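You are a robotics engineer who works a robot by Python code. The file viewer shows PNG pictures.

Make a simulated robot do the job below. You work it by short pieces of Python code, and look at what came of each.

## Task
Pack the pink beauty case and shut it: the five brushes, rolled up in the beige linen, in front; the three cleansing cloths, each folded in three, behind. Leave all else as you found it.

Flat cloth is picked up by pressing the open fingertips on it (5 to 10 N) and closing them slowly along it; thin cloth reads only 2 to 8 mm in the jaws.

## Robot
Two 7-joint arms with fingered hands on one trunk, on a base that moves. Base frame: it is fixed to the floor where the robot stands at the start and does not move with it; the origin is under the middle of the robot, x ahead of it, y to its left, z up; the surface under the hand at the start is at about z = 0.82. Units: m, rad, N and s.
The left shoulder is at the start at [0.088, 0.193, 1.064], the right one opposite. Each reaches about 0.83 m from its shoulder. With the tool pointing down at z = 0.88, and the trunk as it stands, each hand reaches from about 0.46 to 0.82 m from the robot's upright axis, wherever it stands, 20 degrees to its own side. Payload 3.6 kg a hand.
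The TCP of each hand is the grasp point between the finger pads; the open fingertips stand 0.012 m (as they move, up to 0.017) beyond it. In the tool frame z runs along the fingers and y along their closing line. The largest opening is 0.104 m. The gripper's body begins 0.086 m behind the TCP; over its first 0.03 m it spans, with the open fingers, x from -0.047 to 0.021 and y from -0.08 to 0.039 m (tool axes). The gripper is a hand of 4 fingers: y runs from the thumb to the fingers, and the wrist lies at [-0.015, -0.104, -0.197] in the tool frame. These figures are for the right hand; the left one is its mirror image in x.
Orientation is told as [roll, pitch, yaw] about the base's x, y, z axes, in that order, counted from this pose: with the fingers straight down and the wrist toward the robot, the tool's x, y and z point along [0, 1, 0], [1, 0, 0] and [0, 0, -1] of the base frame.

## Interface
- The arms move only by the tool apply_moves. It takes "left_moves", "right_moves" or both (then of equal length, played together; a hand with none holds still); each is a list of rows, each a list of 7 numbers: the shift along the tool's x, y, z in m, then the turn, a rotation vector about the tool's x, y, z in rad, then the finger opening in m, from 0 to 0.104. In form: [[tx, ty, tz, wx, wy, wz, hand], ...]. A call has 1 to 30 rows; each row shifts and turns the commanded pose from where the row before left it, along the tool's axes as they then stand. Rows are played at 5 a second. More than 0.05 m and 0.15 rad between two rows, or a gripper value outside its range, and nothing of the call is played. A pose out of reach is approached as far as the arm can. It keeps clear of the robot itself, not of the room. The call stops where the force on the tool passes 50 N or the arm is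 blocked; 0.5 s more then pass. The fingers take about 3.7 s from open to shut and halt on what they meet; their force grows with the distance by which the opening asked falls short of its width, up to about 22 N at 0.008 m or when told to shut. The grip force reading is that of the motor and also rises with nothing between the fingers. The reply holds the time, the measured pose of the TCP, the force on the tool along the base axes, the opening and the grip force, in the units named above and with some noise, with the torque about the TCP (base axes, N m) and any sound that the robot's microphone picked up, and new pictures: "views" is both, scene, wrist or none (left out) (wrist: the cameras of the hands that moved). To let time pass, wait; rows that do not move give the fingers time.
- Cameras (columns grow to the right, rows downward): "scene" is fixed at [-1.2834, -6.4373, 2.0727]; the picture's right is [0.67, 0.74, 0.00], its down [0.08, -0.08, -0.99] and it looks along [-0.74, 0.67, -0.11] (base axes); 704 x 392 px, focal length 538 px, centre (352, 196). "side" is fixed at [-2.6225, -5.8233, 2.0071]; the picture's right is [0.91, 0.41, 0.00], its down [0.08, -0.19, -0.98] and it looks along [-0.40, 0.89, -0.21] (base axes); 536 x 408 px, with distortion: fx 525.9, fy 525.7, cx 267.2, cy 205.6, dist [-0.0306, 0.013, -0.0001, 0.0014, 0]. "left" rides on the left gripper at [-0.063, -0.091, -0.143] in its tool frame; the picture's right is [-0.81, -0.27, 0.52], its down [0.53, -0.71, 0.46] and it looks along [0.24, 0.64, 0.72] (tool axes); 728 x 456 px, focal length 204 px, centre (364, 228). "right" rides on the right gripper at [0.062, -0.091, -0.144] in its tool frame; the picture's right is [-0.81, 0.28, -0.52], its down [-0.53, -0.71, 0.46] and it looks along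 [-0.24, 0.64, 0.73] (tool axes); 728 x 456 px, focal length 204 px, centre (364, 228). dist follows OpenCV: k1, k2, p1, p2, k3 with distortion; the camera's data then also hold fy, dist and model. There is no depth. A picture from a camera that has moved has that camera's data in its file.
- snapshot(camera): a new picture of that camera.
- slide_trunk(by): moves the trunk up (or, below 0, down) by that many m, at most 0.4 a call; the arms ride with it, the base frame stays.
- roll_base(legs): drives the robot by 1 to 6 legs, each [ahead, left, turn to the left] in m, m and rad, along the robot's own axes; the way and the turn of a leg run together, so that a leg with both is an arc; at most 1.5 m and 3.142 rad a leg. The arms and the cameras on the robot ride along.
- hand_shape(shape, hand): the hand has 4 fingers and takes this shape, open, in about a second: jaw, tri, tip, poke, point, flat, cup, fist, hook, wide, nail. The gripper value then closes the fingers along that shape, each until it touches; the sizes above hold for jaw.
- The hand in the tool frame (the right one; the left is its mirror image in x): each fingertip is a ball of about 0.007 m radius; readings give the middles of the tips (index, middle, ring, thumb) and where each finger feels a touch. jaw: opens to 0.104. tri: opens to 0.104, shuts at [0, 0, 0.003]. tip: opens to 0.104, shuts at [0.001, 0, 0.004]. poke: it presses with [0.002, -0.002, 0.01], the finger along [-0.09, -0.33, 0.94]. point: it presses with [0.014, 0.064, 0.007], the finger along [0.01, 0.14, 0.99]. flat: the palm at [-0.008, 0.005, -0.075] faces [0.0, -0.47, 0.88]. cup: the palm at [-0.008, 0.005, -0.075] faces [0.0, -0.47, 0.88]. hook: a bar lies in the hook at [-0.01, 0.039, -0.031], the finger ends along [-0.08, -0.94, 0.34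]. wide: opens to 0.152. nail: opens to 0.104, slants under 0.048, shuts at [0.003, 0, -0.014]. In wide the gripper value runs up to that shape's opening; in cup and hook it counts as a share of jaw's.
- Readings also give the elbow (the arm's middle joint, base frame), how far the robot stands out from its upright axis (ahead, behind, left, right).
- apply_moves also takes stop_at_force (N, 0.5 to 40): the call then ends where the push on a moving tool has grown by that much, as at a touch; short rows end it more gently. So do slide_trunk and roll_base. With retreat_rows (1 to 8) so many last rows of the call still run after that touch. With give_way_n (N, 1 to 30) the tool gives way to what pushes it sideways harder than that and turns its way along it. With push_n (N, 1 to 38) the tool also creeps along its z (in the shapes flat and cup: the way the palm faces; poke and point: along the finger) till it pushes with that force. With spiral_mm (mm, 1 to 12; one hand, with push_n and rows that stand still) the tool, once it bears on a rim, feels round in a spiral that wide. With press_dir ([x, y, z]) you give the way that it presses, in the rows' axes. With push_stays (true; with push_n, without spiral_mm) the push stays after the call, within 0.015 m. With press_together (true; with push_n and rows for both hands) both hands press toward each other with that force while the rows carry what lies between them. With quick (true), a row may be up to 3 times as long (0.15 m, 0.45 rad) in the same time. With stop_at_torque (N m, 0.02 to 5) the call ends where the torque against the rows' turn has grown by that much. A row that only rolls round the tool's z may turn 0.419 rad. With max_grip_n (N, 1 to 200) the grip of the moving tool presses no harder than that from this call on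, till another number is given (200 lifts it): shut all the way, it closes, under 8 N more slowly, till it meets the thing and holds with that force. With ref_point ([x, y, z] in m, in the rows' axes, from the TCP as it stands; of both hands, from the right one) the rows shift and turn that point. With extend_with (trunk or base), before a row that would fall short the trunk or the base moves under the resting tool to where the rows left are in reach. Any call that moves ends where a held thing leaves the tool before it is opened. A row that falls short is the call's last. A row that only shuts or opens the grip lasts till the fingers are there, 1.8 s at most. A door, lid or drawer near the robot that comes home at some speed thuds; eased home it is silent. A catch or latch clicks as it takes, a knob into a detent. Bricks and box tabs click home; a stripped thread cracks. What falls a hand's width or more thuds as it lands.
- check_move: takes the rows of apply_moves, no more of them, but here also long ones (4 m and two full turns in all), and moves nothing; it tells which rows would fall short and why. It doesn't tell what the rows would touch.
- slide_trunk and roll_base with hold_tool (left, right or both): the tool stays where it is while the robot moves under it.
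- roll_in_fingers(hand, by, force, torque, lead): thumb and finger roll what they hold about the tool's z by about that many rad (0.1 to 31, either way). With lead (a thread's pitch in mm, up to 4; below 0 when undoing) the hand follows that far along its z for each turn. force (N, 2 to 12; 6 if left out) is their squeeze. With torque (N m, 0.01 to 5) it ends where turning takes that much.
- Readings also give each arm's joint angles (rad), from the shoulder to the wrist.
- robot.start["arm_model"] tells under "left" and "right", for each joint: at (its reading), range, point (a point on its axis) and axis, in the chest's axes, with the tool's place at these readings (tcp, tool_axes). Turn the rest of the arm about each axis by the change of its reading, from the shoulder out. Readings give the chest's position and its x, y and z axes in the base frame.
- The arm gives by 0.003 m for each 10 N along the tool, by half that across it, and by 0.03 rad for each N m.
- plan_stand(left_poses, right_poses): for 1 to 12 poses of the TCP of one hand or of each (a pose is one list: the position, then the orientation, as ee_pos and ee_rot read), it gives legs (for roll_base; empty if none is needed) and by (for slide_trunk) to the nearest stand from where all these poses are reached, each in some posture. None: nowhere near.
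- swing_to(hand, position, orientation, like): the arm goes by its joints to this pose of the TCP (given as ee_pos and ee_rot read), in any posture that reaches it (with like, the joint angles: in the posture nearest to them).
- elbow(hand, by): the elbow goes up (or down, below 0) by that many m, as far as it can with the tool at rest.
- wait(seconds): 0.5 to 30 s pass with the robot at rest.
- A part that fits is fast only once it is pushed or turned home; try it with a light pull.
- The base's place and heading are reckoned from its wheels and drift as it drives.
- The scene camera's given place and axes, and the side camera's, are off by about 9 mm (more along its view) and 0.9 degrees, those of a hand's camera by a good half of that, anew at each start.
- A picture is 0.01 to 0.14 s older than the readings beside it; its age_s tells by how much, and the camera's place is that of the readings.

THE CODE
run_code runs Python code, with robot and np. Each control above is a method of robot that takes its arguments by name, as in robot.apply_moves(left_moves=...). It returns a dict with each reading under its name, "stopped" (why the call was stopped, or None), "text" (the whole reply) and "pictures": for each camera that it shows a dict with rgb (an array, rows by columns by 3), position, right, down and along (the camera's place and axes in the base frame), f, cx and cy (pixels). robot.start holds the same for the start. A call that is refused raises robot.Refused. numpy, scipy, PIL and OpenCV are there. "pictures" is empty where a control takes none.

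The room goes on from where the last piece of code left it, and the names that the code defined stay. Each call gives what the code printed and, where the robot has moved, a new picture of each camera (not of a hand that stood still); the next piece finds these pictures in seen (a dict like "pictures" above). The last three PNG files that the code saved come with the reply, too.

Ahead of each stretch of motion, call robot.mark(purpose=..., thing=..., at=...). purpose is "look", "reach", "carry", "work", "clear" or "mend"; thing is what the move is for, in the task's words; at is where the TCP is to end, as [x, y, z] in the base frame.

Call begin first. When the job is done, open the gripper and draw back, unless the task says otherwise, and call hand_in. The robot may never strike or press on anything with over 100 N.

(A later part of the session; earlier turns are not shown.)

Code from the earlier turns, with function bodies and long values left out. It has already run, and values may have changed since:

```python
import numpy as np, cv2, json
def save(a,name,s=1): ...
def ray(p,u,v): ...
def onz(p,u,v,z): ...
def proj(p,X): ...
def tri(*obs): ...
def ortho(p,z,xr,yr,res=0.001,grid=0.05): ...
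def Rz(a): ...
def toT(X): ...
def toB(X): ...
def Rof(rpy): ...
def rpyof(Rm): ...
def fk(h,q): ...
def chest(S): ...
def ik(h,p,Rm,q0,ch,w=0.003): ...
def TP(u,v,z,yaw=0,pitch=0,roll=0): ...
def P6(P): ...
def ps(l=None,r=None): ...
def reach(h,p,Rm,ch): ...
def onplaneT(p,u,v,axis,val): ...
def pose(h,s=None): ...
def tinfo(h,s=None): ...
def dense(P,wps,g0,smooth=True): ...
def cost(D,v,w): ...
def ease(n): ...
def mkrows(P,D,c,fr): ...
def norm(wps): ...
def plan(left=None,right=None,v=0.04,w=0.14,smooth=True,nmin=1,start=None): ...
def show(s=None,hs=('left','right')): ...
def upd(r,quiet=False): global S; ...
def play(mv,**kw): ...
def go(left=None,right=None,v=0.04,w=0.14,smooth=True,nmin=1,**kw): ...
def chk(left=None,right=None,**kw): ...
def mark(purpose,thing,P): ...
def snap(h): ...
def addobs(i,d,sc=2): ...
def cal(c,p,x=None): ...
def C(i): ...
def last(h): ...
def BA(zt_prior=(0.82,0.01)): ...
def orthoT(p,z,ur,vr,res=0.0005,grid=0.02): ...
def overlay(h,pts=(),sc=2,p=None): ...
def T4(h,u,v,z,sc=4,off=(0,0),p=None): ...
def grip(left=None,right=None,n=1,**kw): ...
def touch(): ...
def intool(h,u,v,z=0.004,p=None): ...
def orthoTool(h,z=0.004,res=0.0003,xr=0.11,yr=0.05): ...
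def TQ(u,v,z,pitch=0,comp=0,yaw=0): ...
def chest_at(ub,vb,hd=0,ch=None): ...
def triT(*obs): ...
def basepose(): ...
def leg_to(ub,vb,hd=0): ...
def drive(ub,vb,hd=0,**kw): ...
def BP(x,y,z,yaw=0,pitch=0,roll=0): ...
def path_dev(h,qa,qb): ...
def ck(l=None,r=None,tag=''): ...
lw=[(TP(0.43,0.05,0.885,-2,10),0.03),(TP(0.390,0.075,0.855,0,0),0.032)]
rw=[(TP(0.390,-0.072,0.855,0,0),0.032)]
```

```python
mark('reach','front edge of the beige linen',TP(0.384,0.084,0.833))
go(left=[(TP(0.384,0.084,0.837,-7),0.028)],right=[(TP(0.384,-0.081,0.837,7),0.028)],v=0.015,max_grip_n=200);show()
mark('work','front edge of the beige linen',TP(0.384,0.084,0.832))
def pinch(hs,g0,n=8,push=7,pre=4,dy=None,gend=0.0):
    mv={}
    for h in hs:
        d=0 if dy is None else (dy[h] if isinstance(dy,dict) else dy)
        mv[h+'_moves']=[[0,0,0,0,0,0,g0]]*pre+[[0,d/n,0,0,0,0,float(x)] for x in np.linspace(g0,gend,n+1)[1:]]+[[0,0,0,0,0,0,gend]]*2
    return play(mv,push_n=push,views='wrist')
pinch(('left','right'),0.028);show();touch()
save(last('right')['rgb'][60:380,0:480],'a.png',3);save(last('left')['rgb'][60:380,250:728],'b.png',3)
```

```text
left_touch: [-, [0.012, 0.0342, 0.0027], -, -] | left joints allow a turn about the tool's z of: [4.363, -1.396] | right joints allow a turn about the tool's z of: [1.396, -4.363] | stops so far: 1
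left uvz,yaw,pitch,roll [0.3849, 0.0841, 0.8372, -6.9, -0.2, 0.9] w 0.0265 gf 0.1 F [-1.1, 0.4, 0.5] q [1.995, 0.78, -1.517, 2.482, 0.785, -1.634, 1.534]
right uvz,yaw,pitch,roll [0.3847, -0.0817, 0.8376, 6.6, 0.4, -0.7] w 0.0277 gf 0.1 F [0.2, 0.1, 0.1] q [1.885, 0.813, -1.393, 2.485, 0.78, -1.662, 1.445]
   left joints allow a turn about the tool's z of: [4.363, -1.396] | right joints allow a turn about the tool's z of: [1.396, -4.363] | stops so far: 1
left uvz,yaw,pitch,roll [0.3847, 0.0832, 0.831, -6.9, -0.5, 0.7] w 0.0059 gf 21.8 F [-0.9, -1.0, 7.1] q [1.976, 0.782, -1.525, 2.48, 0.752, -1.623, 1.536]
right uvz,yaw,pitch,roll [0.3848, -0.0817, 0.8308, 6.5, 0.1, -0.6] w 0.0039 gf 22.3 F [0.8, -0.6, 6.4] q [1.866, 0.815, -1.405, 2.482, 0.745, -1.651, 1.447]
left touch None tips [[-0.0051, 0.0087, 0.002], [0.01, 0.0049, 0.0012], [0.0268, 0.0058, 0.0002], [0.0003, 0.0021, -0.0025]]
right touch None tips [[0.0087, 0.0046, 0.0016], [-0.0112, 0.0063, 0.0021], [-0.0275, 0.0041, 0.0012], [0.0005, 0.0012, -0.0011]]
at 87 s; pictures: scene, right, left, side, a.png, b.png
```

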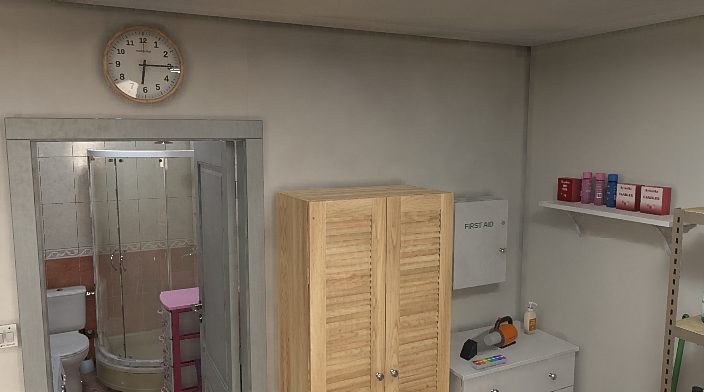

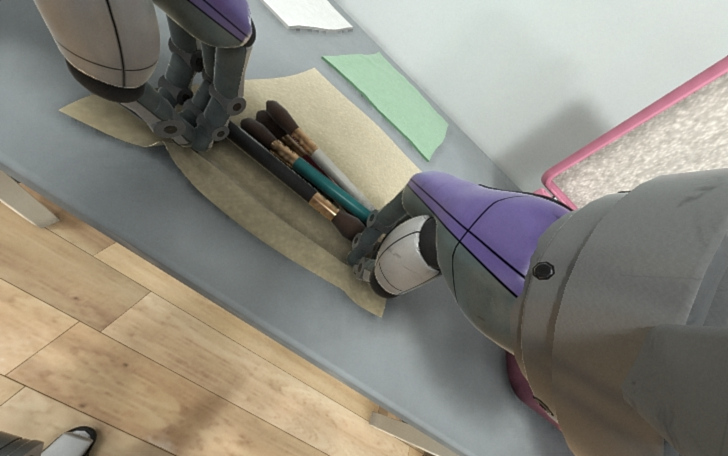

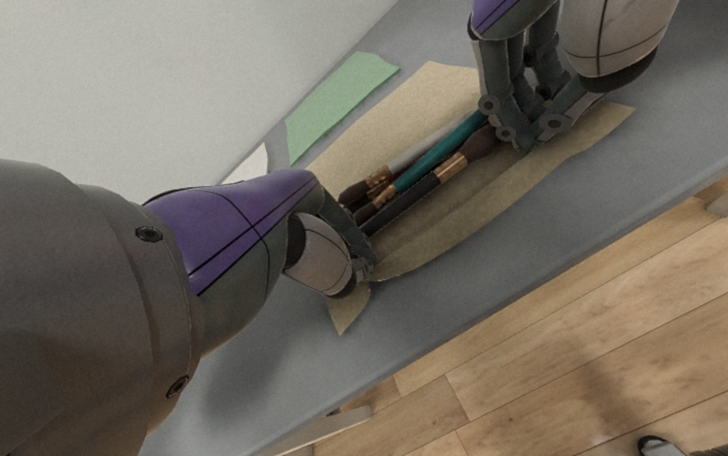

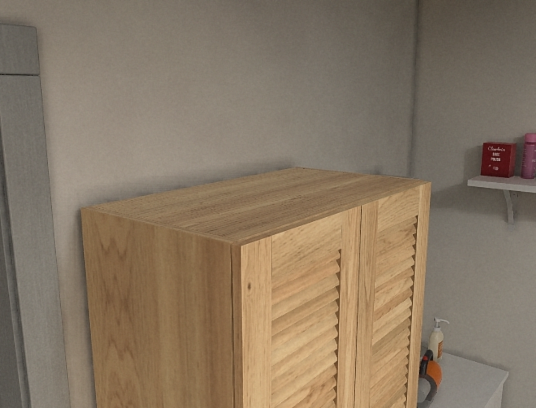

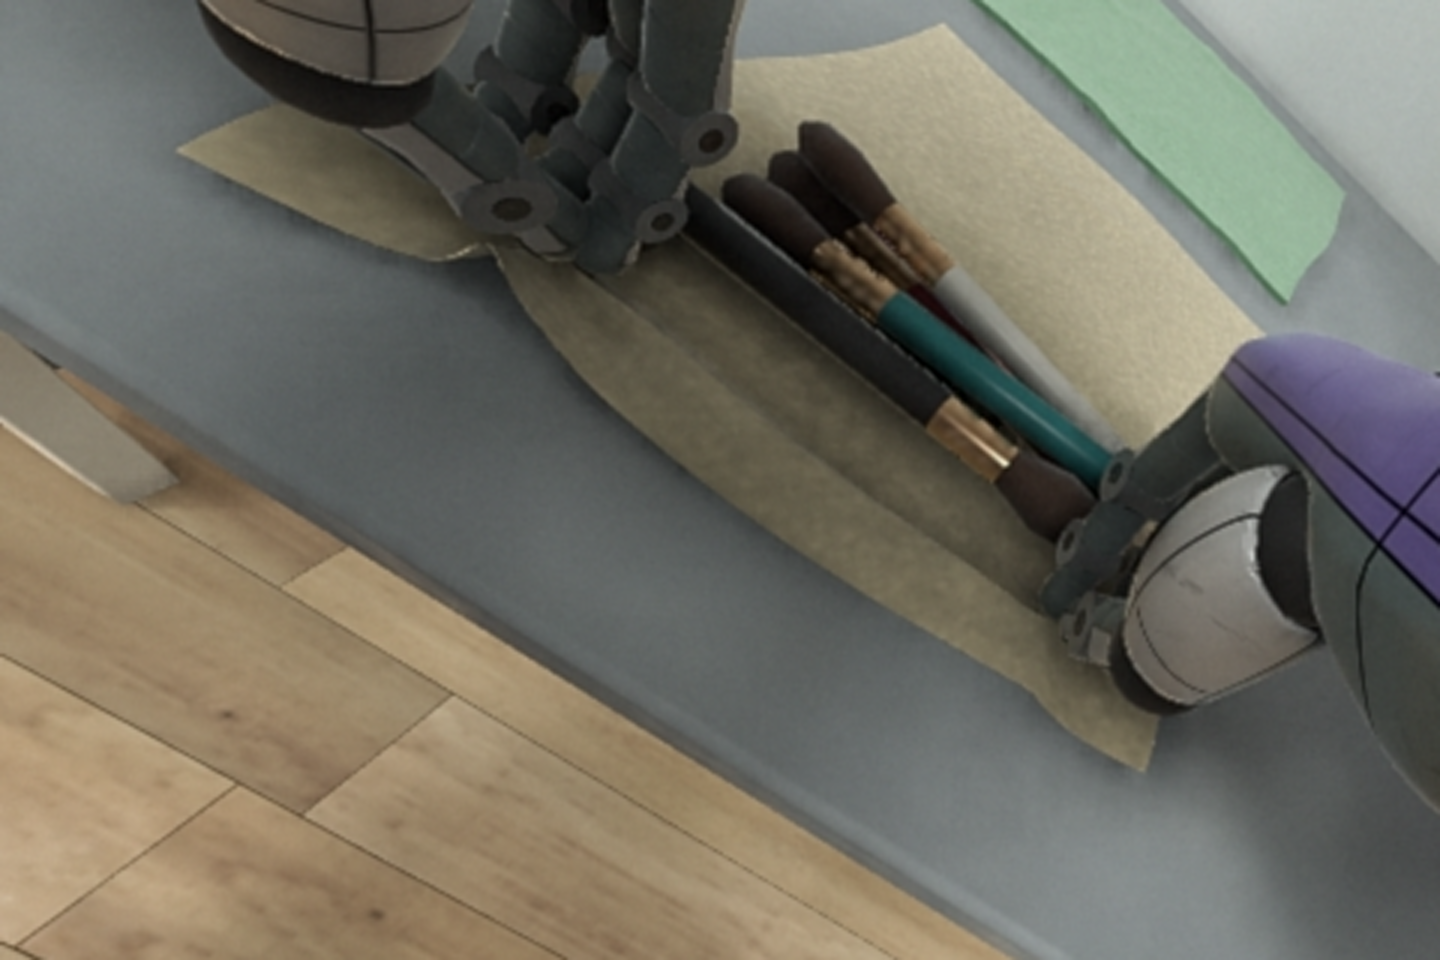

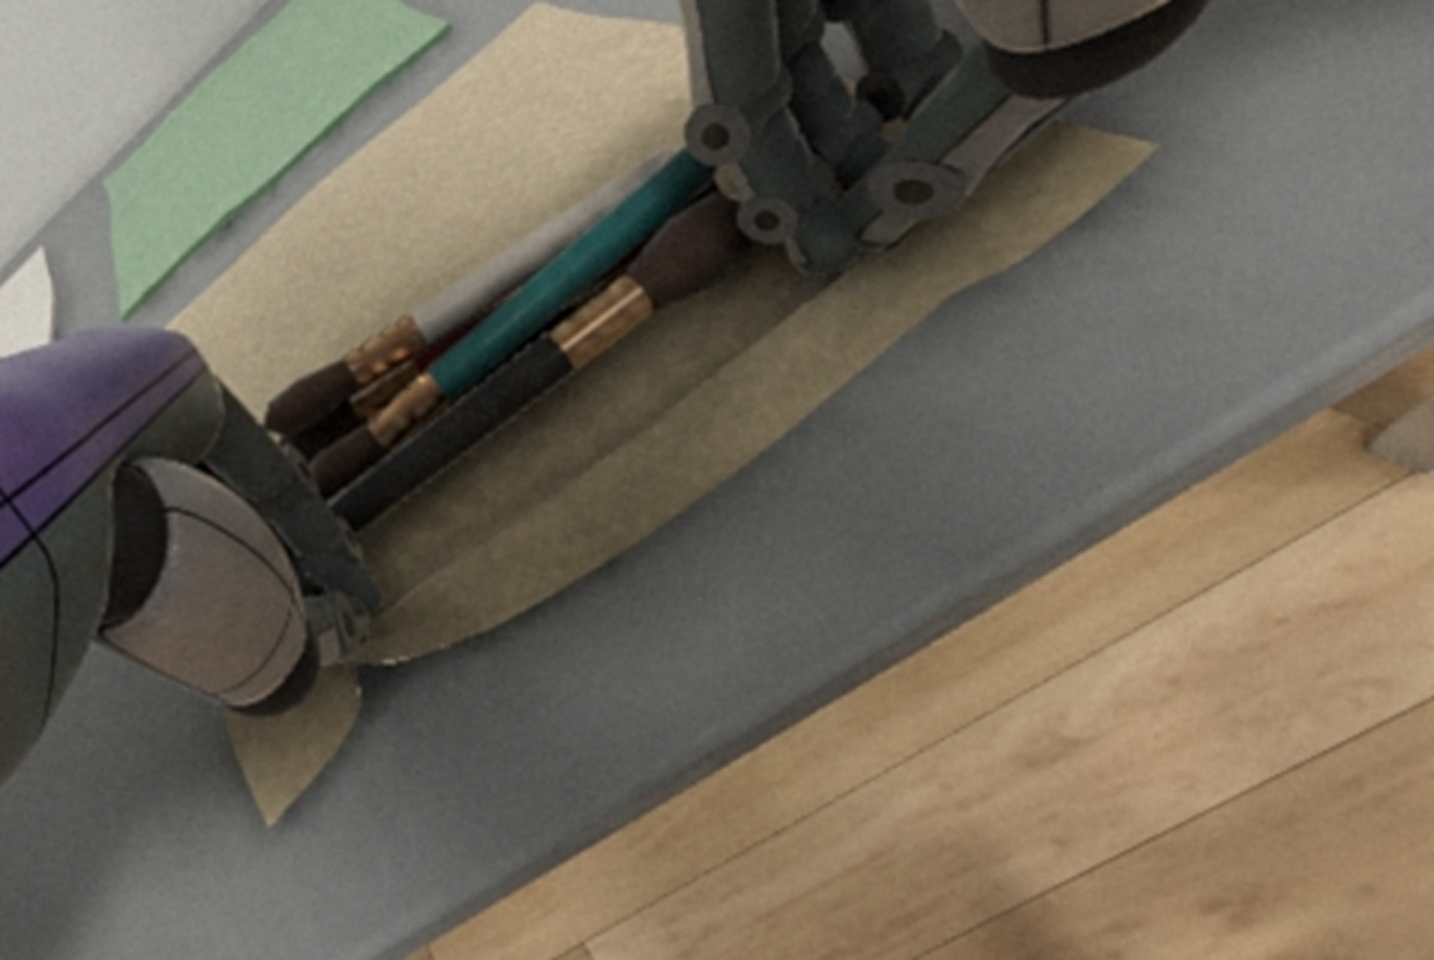

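```python
mark('work','beige linen',TP(0.41,0.083,0.865))
lw=[TQ(0.388,0.083,0.846,3,-7),TQ(0.405,0.083,0.864,12,-7)]
rw=[TQ(0.388,-0.081,0.846,3,7),TQ(0.405,-0.081,0.864,12,7)]
go(lw,rw,v=0.012,w=0.08,views='wrist');show();touch()
save(last('right')['rgb'][30:380,0:480],'a.png',3);save(last('left')['rgb'][30:380,250:728],'b.png',3)
```

```text
STOPPED: stopped in row 4 (left hand): the held thing left the tool; the commanded pose is now the measured one
   left joints allow a turn about the tool's z of: [4.189, -2.269] | right joints allow a turn about the tool's z of: [2.269, -4.189] | stops so far: 1 | stopped in row 4 (left hand): the held thing left the tool; the commanded pose is now the measured one
left uvz,yaw,pitch,roll [0.3932, 0.0846, 0.8522, -6.9, 6.5, -0.7] w 0.0 gf 21.9 F [-0.8, 0.5, -0.4] q [2.03, 0.784, -1.433, 2.377, 0.998, -1.593, 1.438]
right uvz,yaw,pitch,roll [0.393, -0.0804, 0.8525, 7.1, 6.3, 0.7] w 0.0008 gf 21.8 F [0.0, 0.2, 0.3] q [1.923, 0.803, -1.316, 2.386, 0.974, -1.639, 1.365]
left touch None tips [[-0.0056, 0.0058, 0.0049], [0.0109, 0.0054, 0.0045], [0.0276, 0.0026, 0.0004], [0.0, -0.0034, 0.0031]]
right touch None tips [[0.0064, 0.0053, 0.003], [-0.011, 0.0042, 0.0024], [-0.0279, 0.0026, 0.0012], [-0.0004, 0.002, -0.0017]]
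at 88 s; pictures: scene, right, left, side, a.png, b.png
```

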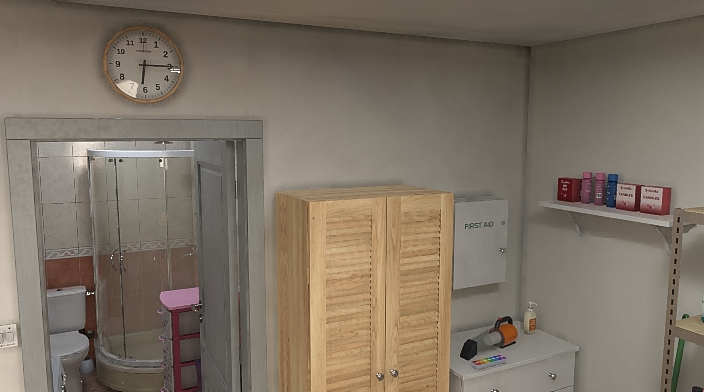

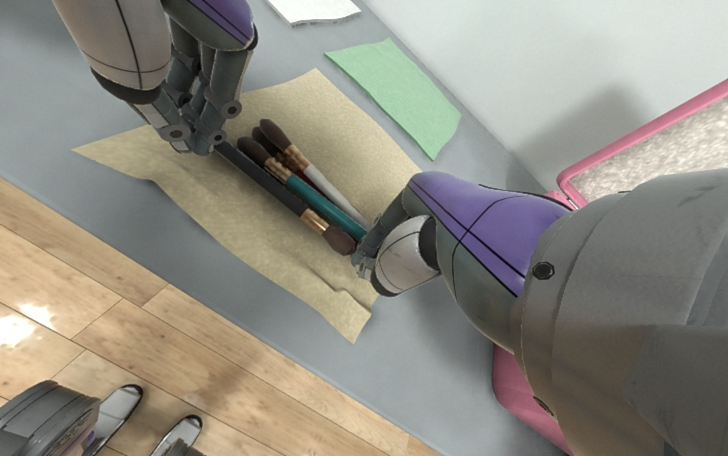

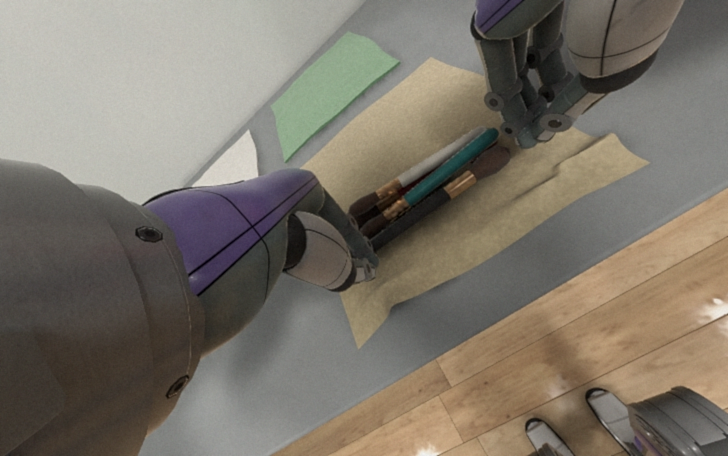

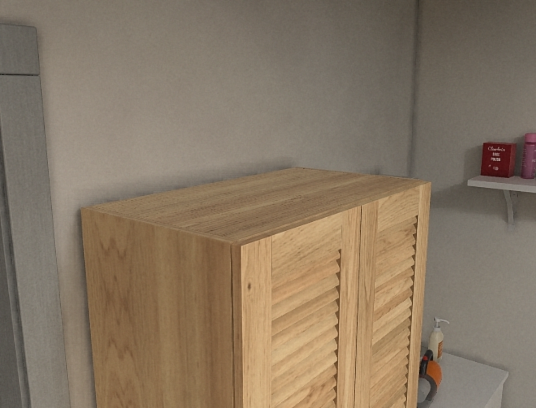

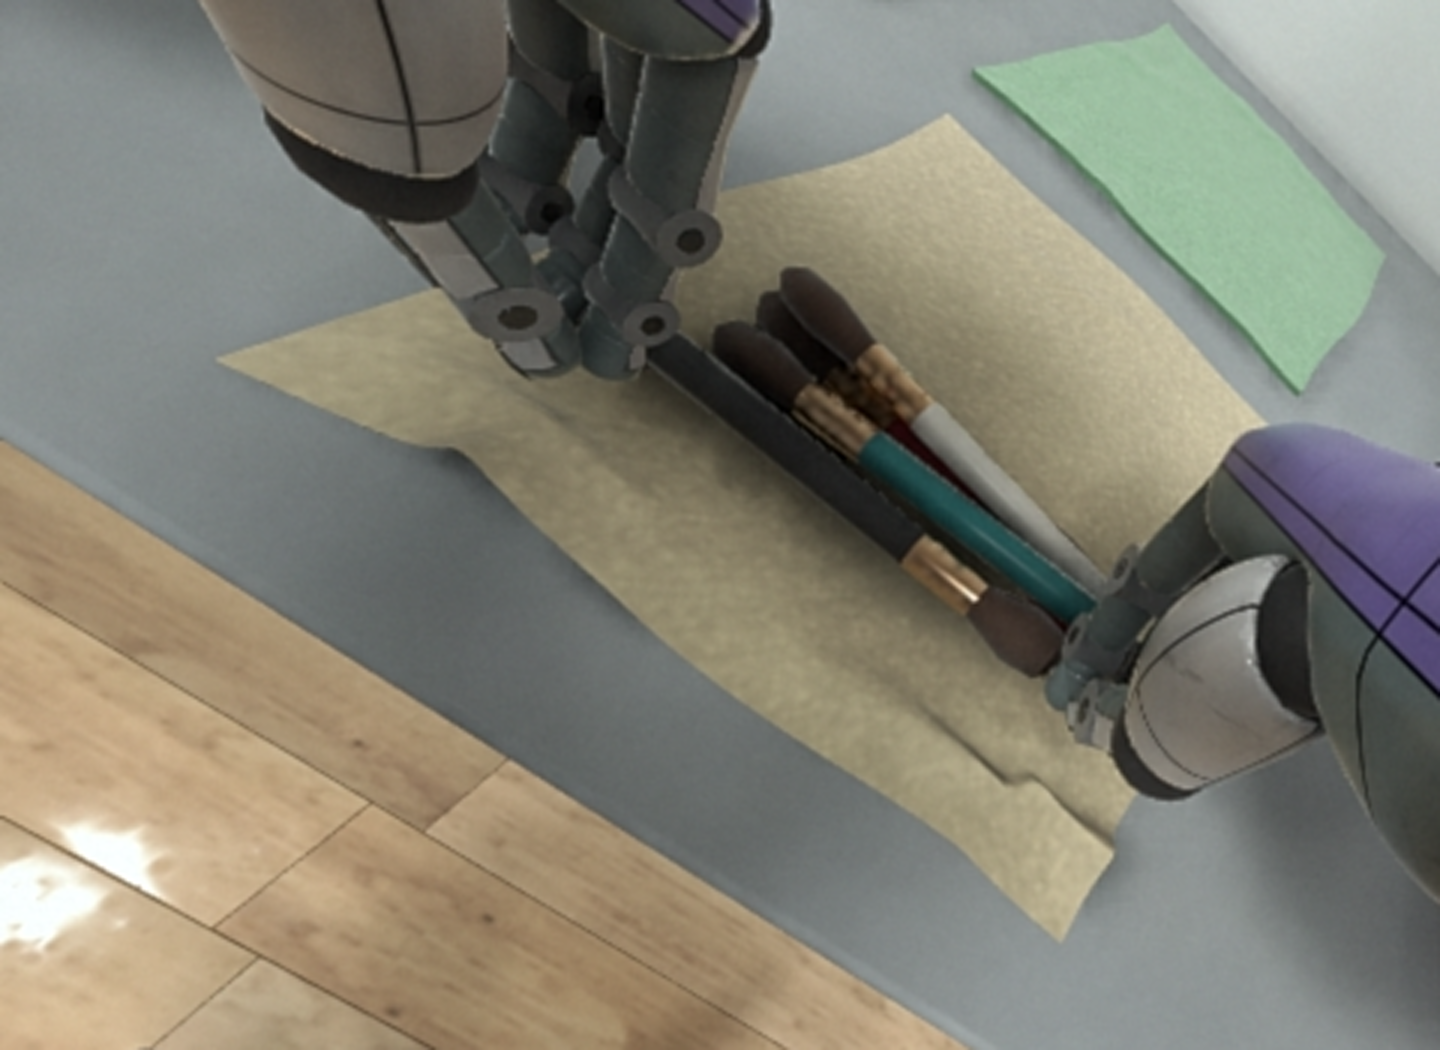

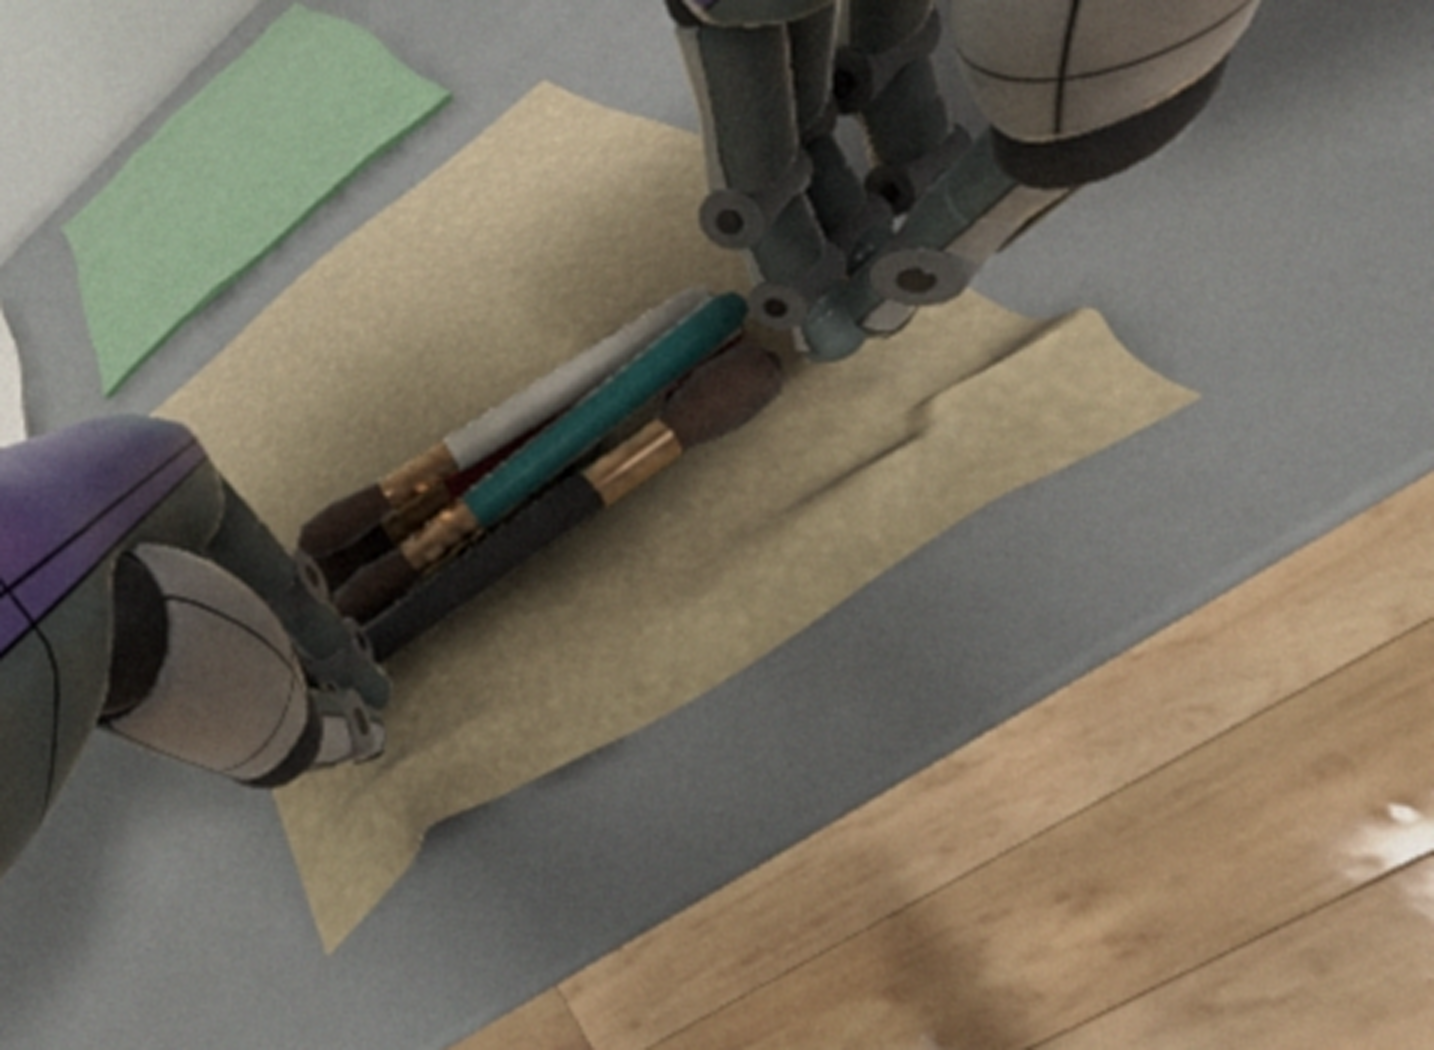

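```python
save(orthoT(last('right'),0.8215,(0.33,0.54),(-0.15,0.16),0.0003,0.01),'a.png');save(orthoT(last('left'),0.8215,(0.33,0.54),(-0.15,0.16),0.0003,0.01),'b.png')
```

```text
at 88 s; pictures: a.png, b.png
```

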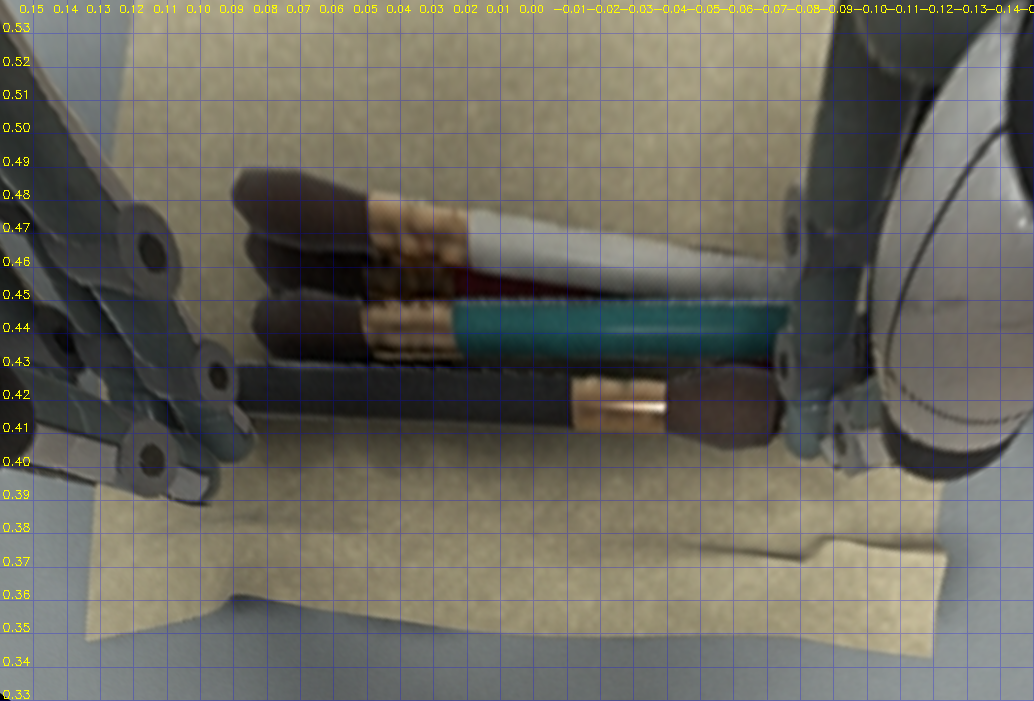

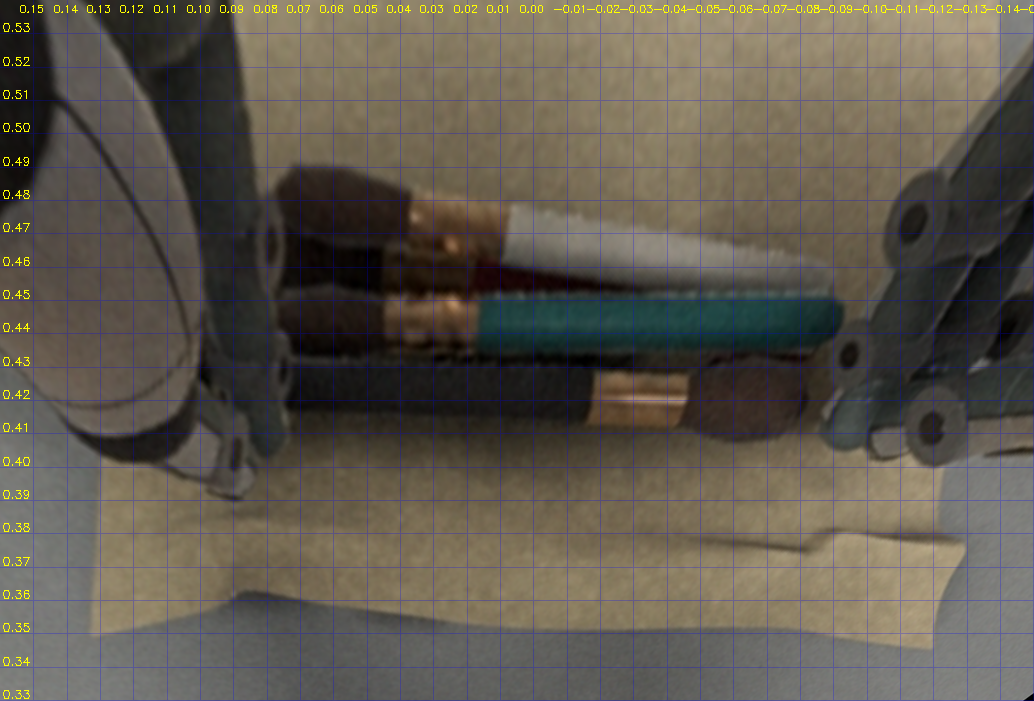

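```python
def at_thumb(u,v,yaw,g):
    d=(g+0.014)/2;return u+d*np.cos(np.radians(yaw)),v+d*np.sin(np.radians(yaw))
g=0.054
ul,vl=at_thumb(0.358,0.124,-80,g);ur,vr=at_thumb(0.354,-0.110,80,g);print(ul,vl,ur,vr)
lw=[(TP(0.378,0.10,0.868,-40,3),0.035),(TP(ul,vl,0.856,-78,1.2),g),TP(ul,vl,0.838,-80,1.2)]
rw=[(TP(0.376,-0.092,0.868,40,3),0.035),(TP(ur,vr,0.856,78,1.2),g),TP(ur,vr,0.838,80,1.2)]
ck(lw,rw)
ck(lw+[TP(ul+0.004,vl-0.025,0.831,-80,1.2)],rw+[TP(ur+0.004,vr+0.025,0.831,80,1.2)])
ck(lw+[TP(ul+0.004,vl-0.015,0.831,-80,1.2)],rw+[TP(ur+0.004,vr+0.015,0.831,80,1.2)])
```

```text
0.3639040380406756 0.09051653639758492 0.3599040380406756 -0.07651653639758493
 | every row is in reach
 | every row is in reach
 | every row is in reach
at 88 s; pictures: scene, side
```

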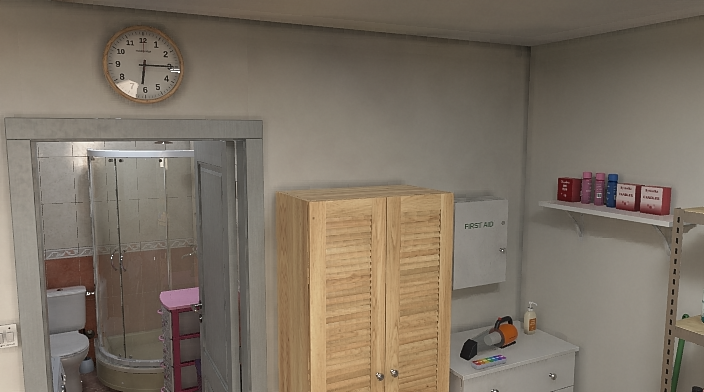

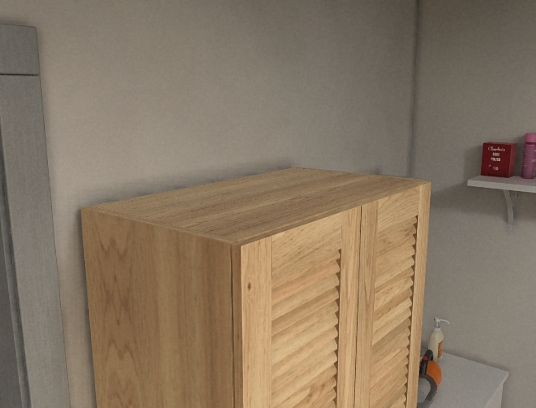

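```python
g=0.048
ul,vl=at_thumb(0.357,0.121,-13,g);ur,vr=at_thumb(0.353,-0.110,12,g);print(ul,vl,ur,vr)
lw=[(TP(ul,vl-0.004,0.856,-12,2),g-0.004),(TP(ul,vl,0.836,-13,1.2),g)]
rw=[(TP(ur,vr+0.004,0.856,11,2),g-0.004),(TP(ur,vr,0.836,12,1.2),g)]
ck(lw,rw)
mark('mend','front edge of the beige linen',TP(ul,vl,0.832))
go(lw,rw,v=0.015,max_grip_n=14);show();touch()
r=play({h+'_moves':[[0,0,0,0,0,0,g]]*4 for h in('left','right')},push_n=8);show();touch()
r=play({h+'_moves':[[0,0,0,0,0,0,float(x)] for x in np.linspace(g,0.012,13)[1:]] for h in('left','right')},push_n=8,views='wrist');show();touch()
save(last('right')['rgb'][30:380,0:480],'a.png',3);save(last('left')['rgb'][30:380,250:728],'b.png',3)
```

```text
0.38720547200834227 0.11402651731534018 0.38332257562274796 -0.10355473758464946
 | every row is in reach
   left joints allow a turn about the tool's z of: [4.189, -1.571] | right joints allow a turn about the tool's z of: [1.571, -4.189] | stops so far: 1
left uvz,yaw,pitch,roll [0.3872, 0.1135, 0.8363, -13.0, 1.3, -0.1] w 0.0452 gf 0.1 F [-0.4, 0.5, -0.3] q [1.955, 0.956, -1.456, 2.485, 0.841, -1.461, 1.314]
right uvz,yaw,pitch,roll [0.3833, -0.1032, 0.8361, 12.0, 1.4, 0.0] w 0.046 gf 0.0 F [0.2, 0.1, 0.3] q [1.843, 0.946, -1.339, 2.496, 0.826, -1.522, 1.278]
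left touch None tips [[-0.0063, 0.0313, 0.0041], [0.0112, 0.0303, 0.0034], [0.0267, 0.0309, 0.0], [-0.0003, -0.0308, 0.003]]
right touch None tips [[0.0061, 0.0311, 0.0045], [-0.0107, 0.0311, 0.0039], [-0.0287, 0.0306, 0.0001], [-0.0011, -0.032, 0.0026]]
   right_touch: [[0.0105, 0.0329, 0.0118], -, -, -] | left joints allow a turn about the tool's z of: [4.189, -1.571] | right joints allow a turn about the tool's z of: [1.571, -4.189] | stops so far: 1
left uvz,yaw,pitch,roll [0.3878, 0.1132, 0.8325, -13.0, 0.6, -0.2] w 0.0468 gf 0.0 F [-1.6, 0.9, 8.0] q [1.939, 0.958, -1.463, 2.487, 0.81, -1.452, 1.318]
right uvz,yaw,pitch,roll [0.3838, -0.1034, 0.8322, 12.1, 0.6, 0.0] w 0.048 gf 0.0 F [0.3, 0.8, 8.2] q [1.827, 0.951, -1.346, 2.499, 0.794, -1.51, 1.279]
left touch None tips [[-0.0054, 0.03, 0.0045], [0.0106, 0.0304, 0.0043], [0.0267, 0.0309, 0.0], [-0.0004, -0.0323, 0.0025]]
right touch [[0.0105, 0.0329, 0.0118], None, None, None] tips [[0.0061, 0.0311, 0.0045], [-0.0108, 0.0316, 0.0028], [-0.0287, 0.0306, 0.0001], [-0.0008, -0.0312, 0.003]]
STOPPED: stopped in row 11 (left hand): the held thing left the tool; the commanded pose is now the measured one
   left joints allow a turn about the tool's z of: [4.189, -1.571] | right joints allow a turn about the tool's z of: [1.571, -4.189] | stops so far: 1 | stopped in row 11 (left hand): the held thing left the tool; the commanded pose is now the measured one
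left uvz,yaw,pitch,roll [0.3888, 0.1123, 0.8305, -13.0, 0.8, -0.3] w 0.0144 gf 12.3 F [-0.9, 0.5, 0.9] q [1.934, 0.955, -1.463, 2.484, 0.806, -1.45, 1.318]
right uvz,yaw,pitch,roll [0.3838, -0.1029, 0.8309, 12.1, 0.8, 0.2] w 0.0129 gf 12.5 F [0.8, -0.4, 2.8] q [1.822, 0.949, -1.344, 2.499, 0.792, -1.511, 1.279]
left touch None tips [[-0.0049, 0.0098, 0.0021], [0.0096, 0.0118, 0.0013], [0.0269, 0.0105, -0.0002], [-0.0009, -0.0011, -0.0014]]
right touch None tips [[0.0061, 0.0106, 0.0021], [-0.0109, 0.0097, 0.0022], [-0.0268, 0.009, 0.0006], [0.0009, -0.0035, -0.0017]]
at 96 s; pictures: scene, right, left, side, a.png, b.png
```

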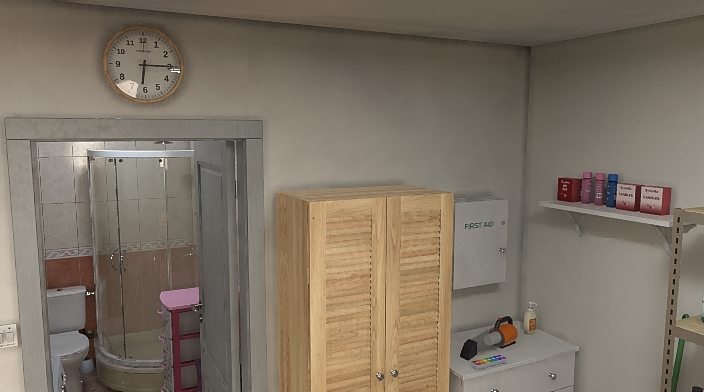

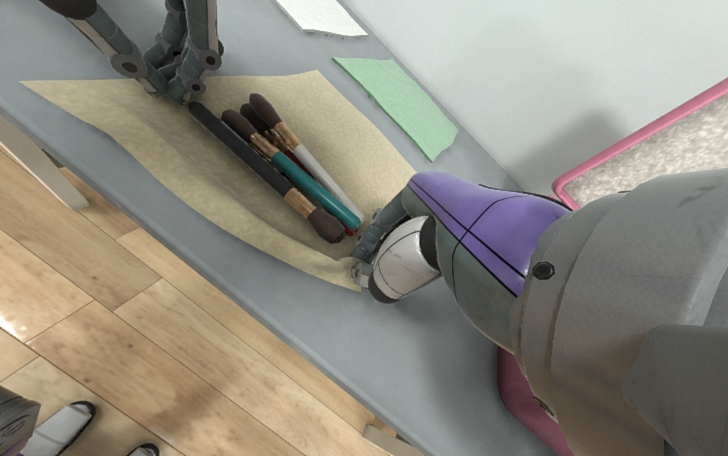

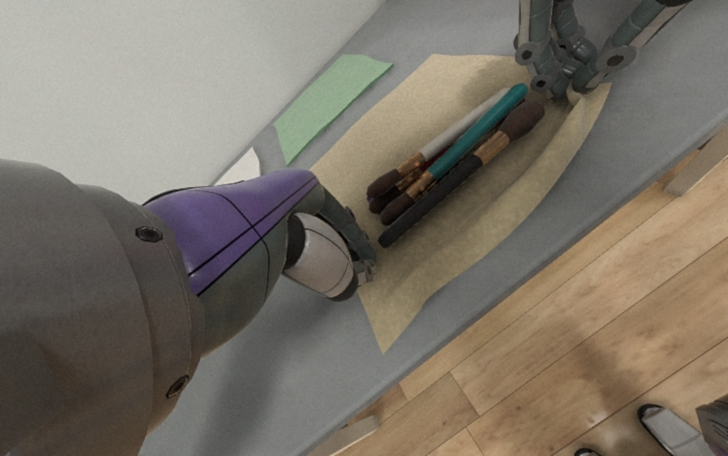

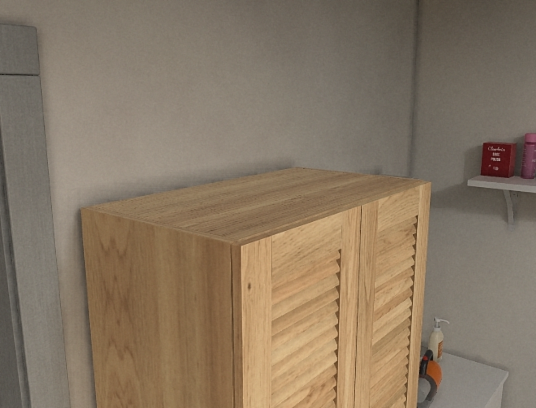

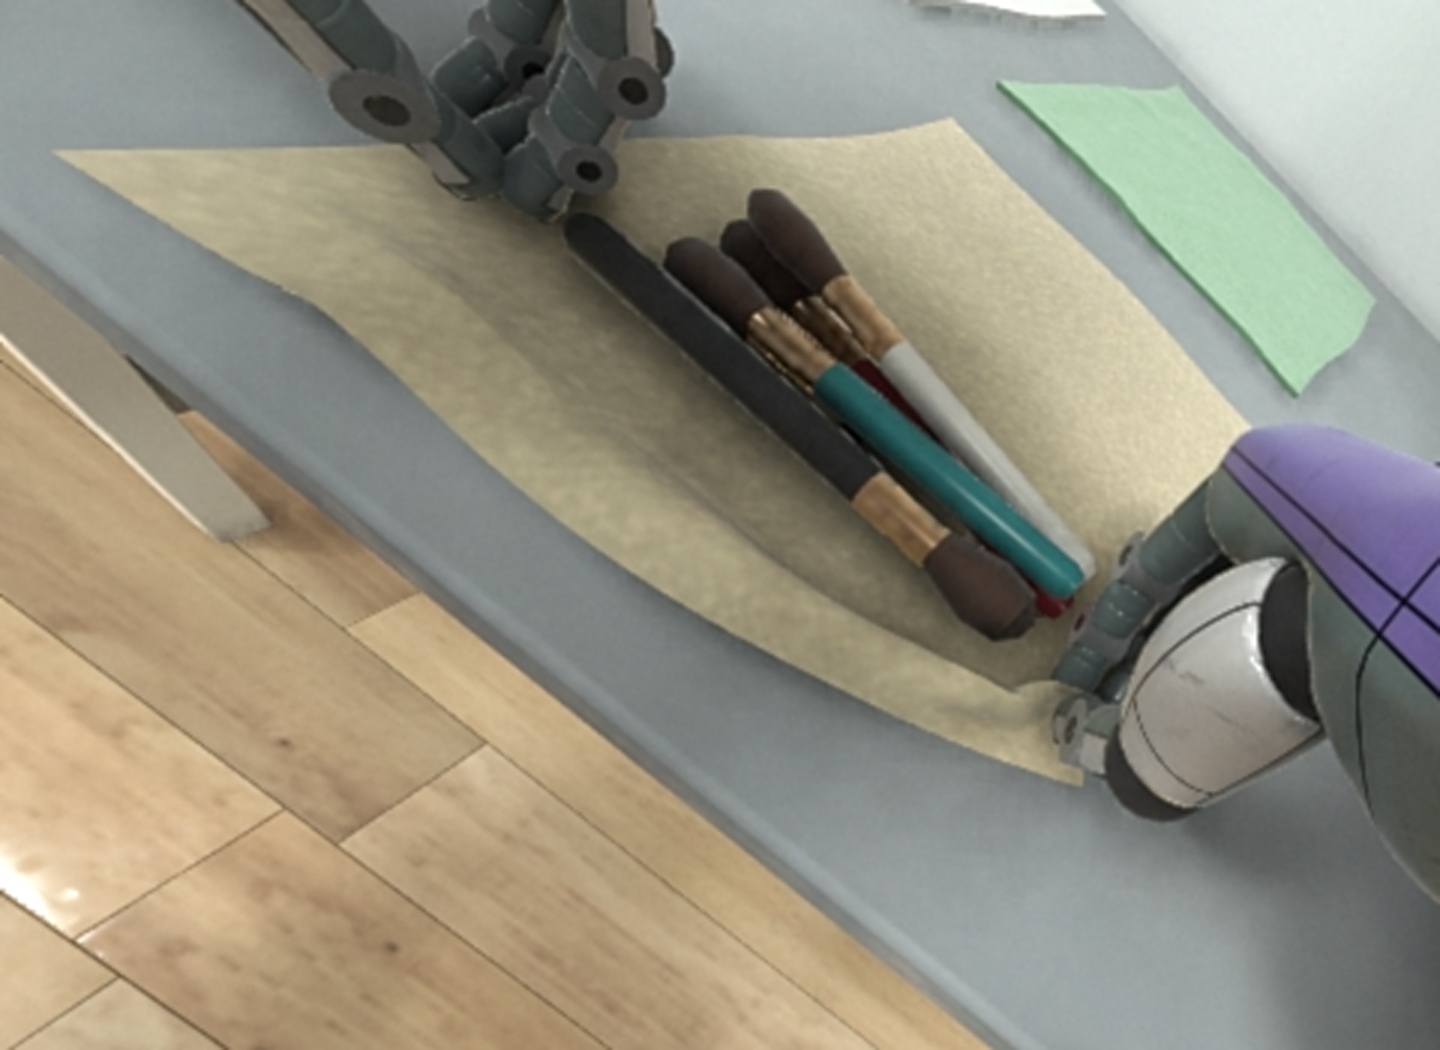

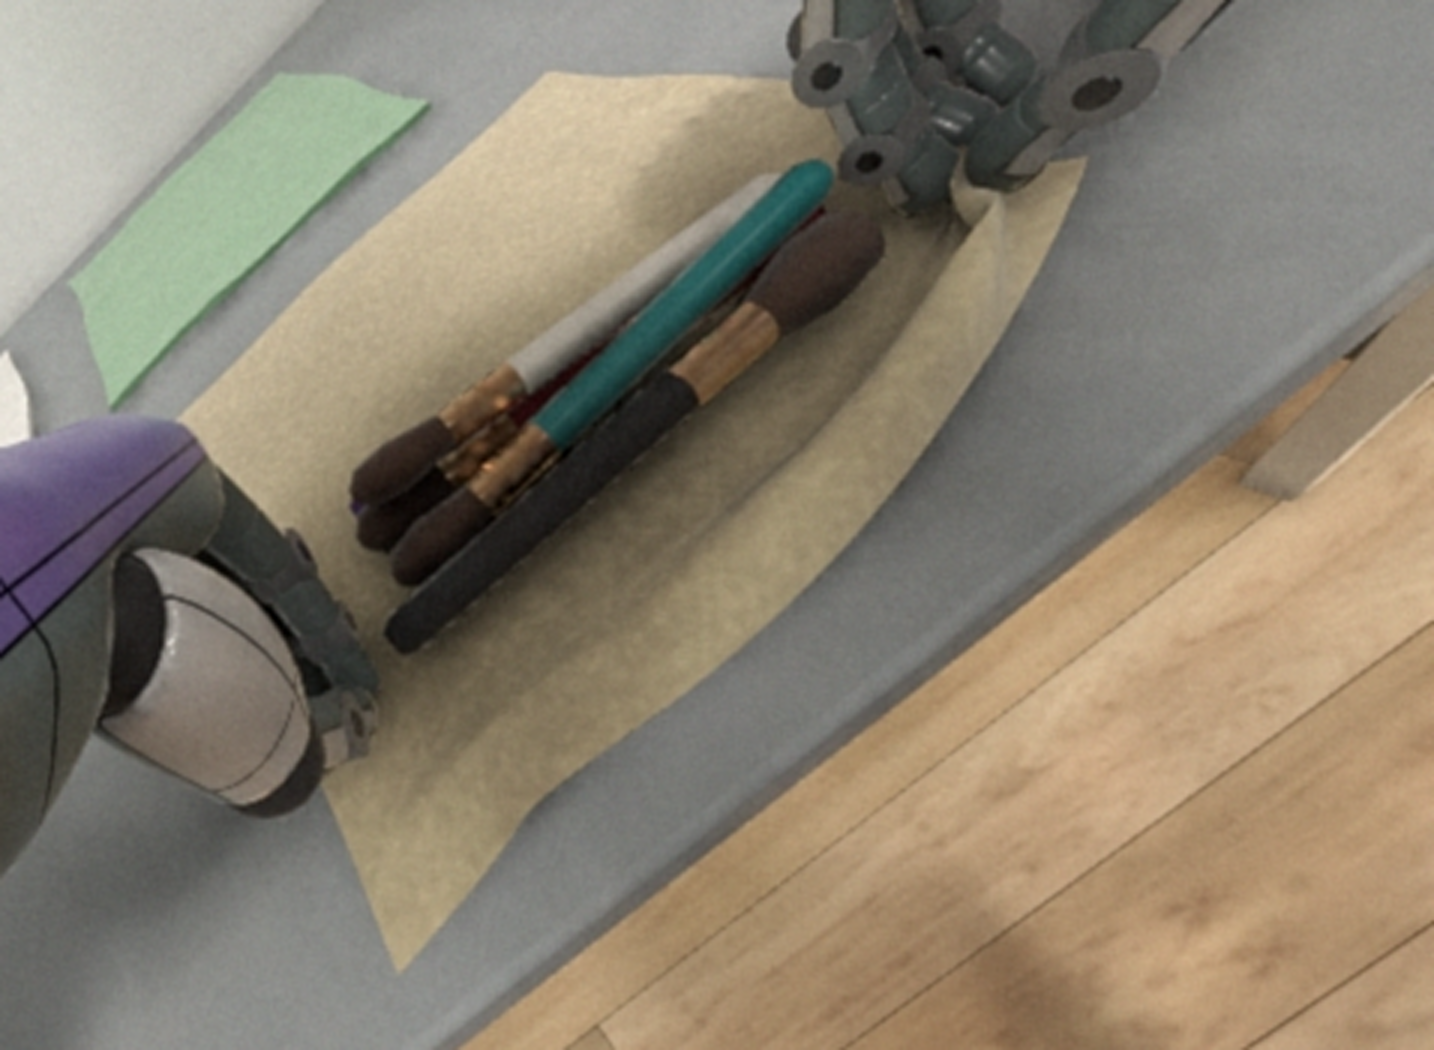

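```python
save(orthoT(last('right'),0.8215,(0.30,0.51),(-0.15,0.16),0.0003,0.01),'a.png');save(orthoT(last('left'),0.8215,(0.30,0.51),(-0.15,0.16),0.0003,0.01),'b.png')
save(np.hstack([last('right')['rgb'][20:130,90:240],last('left')['rgb'][20:130,490:640]]),'c.png',5)
```

```text
at 96 s; pictures: a.png, b.png, c.png
```

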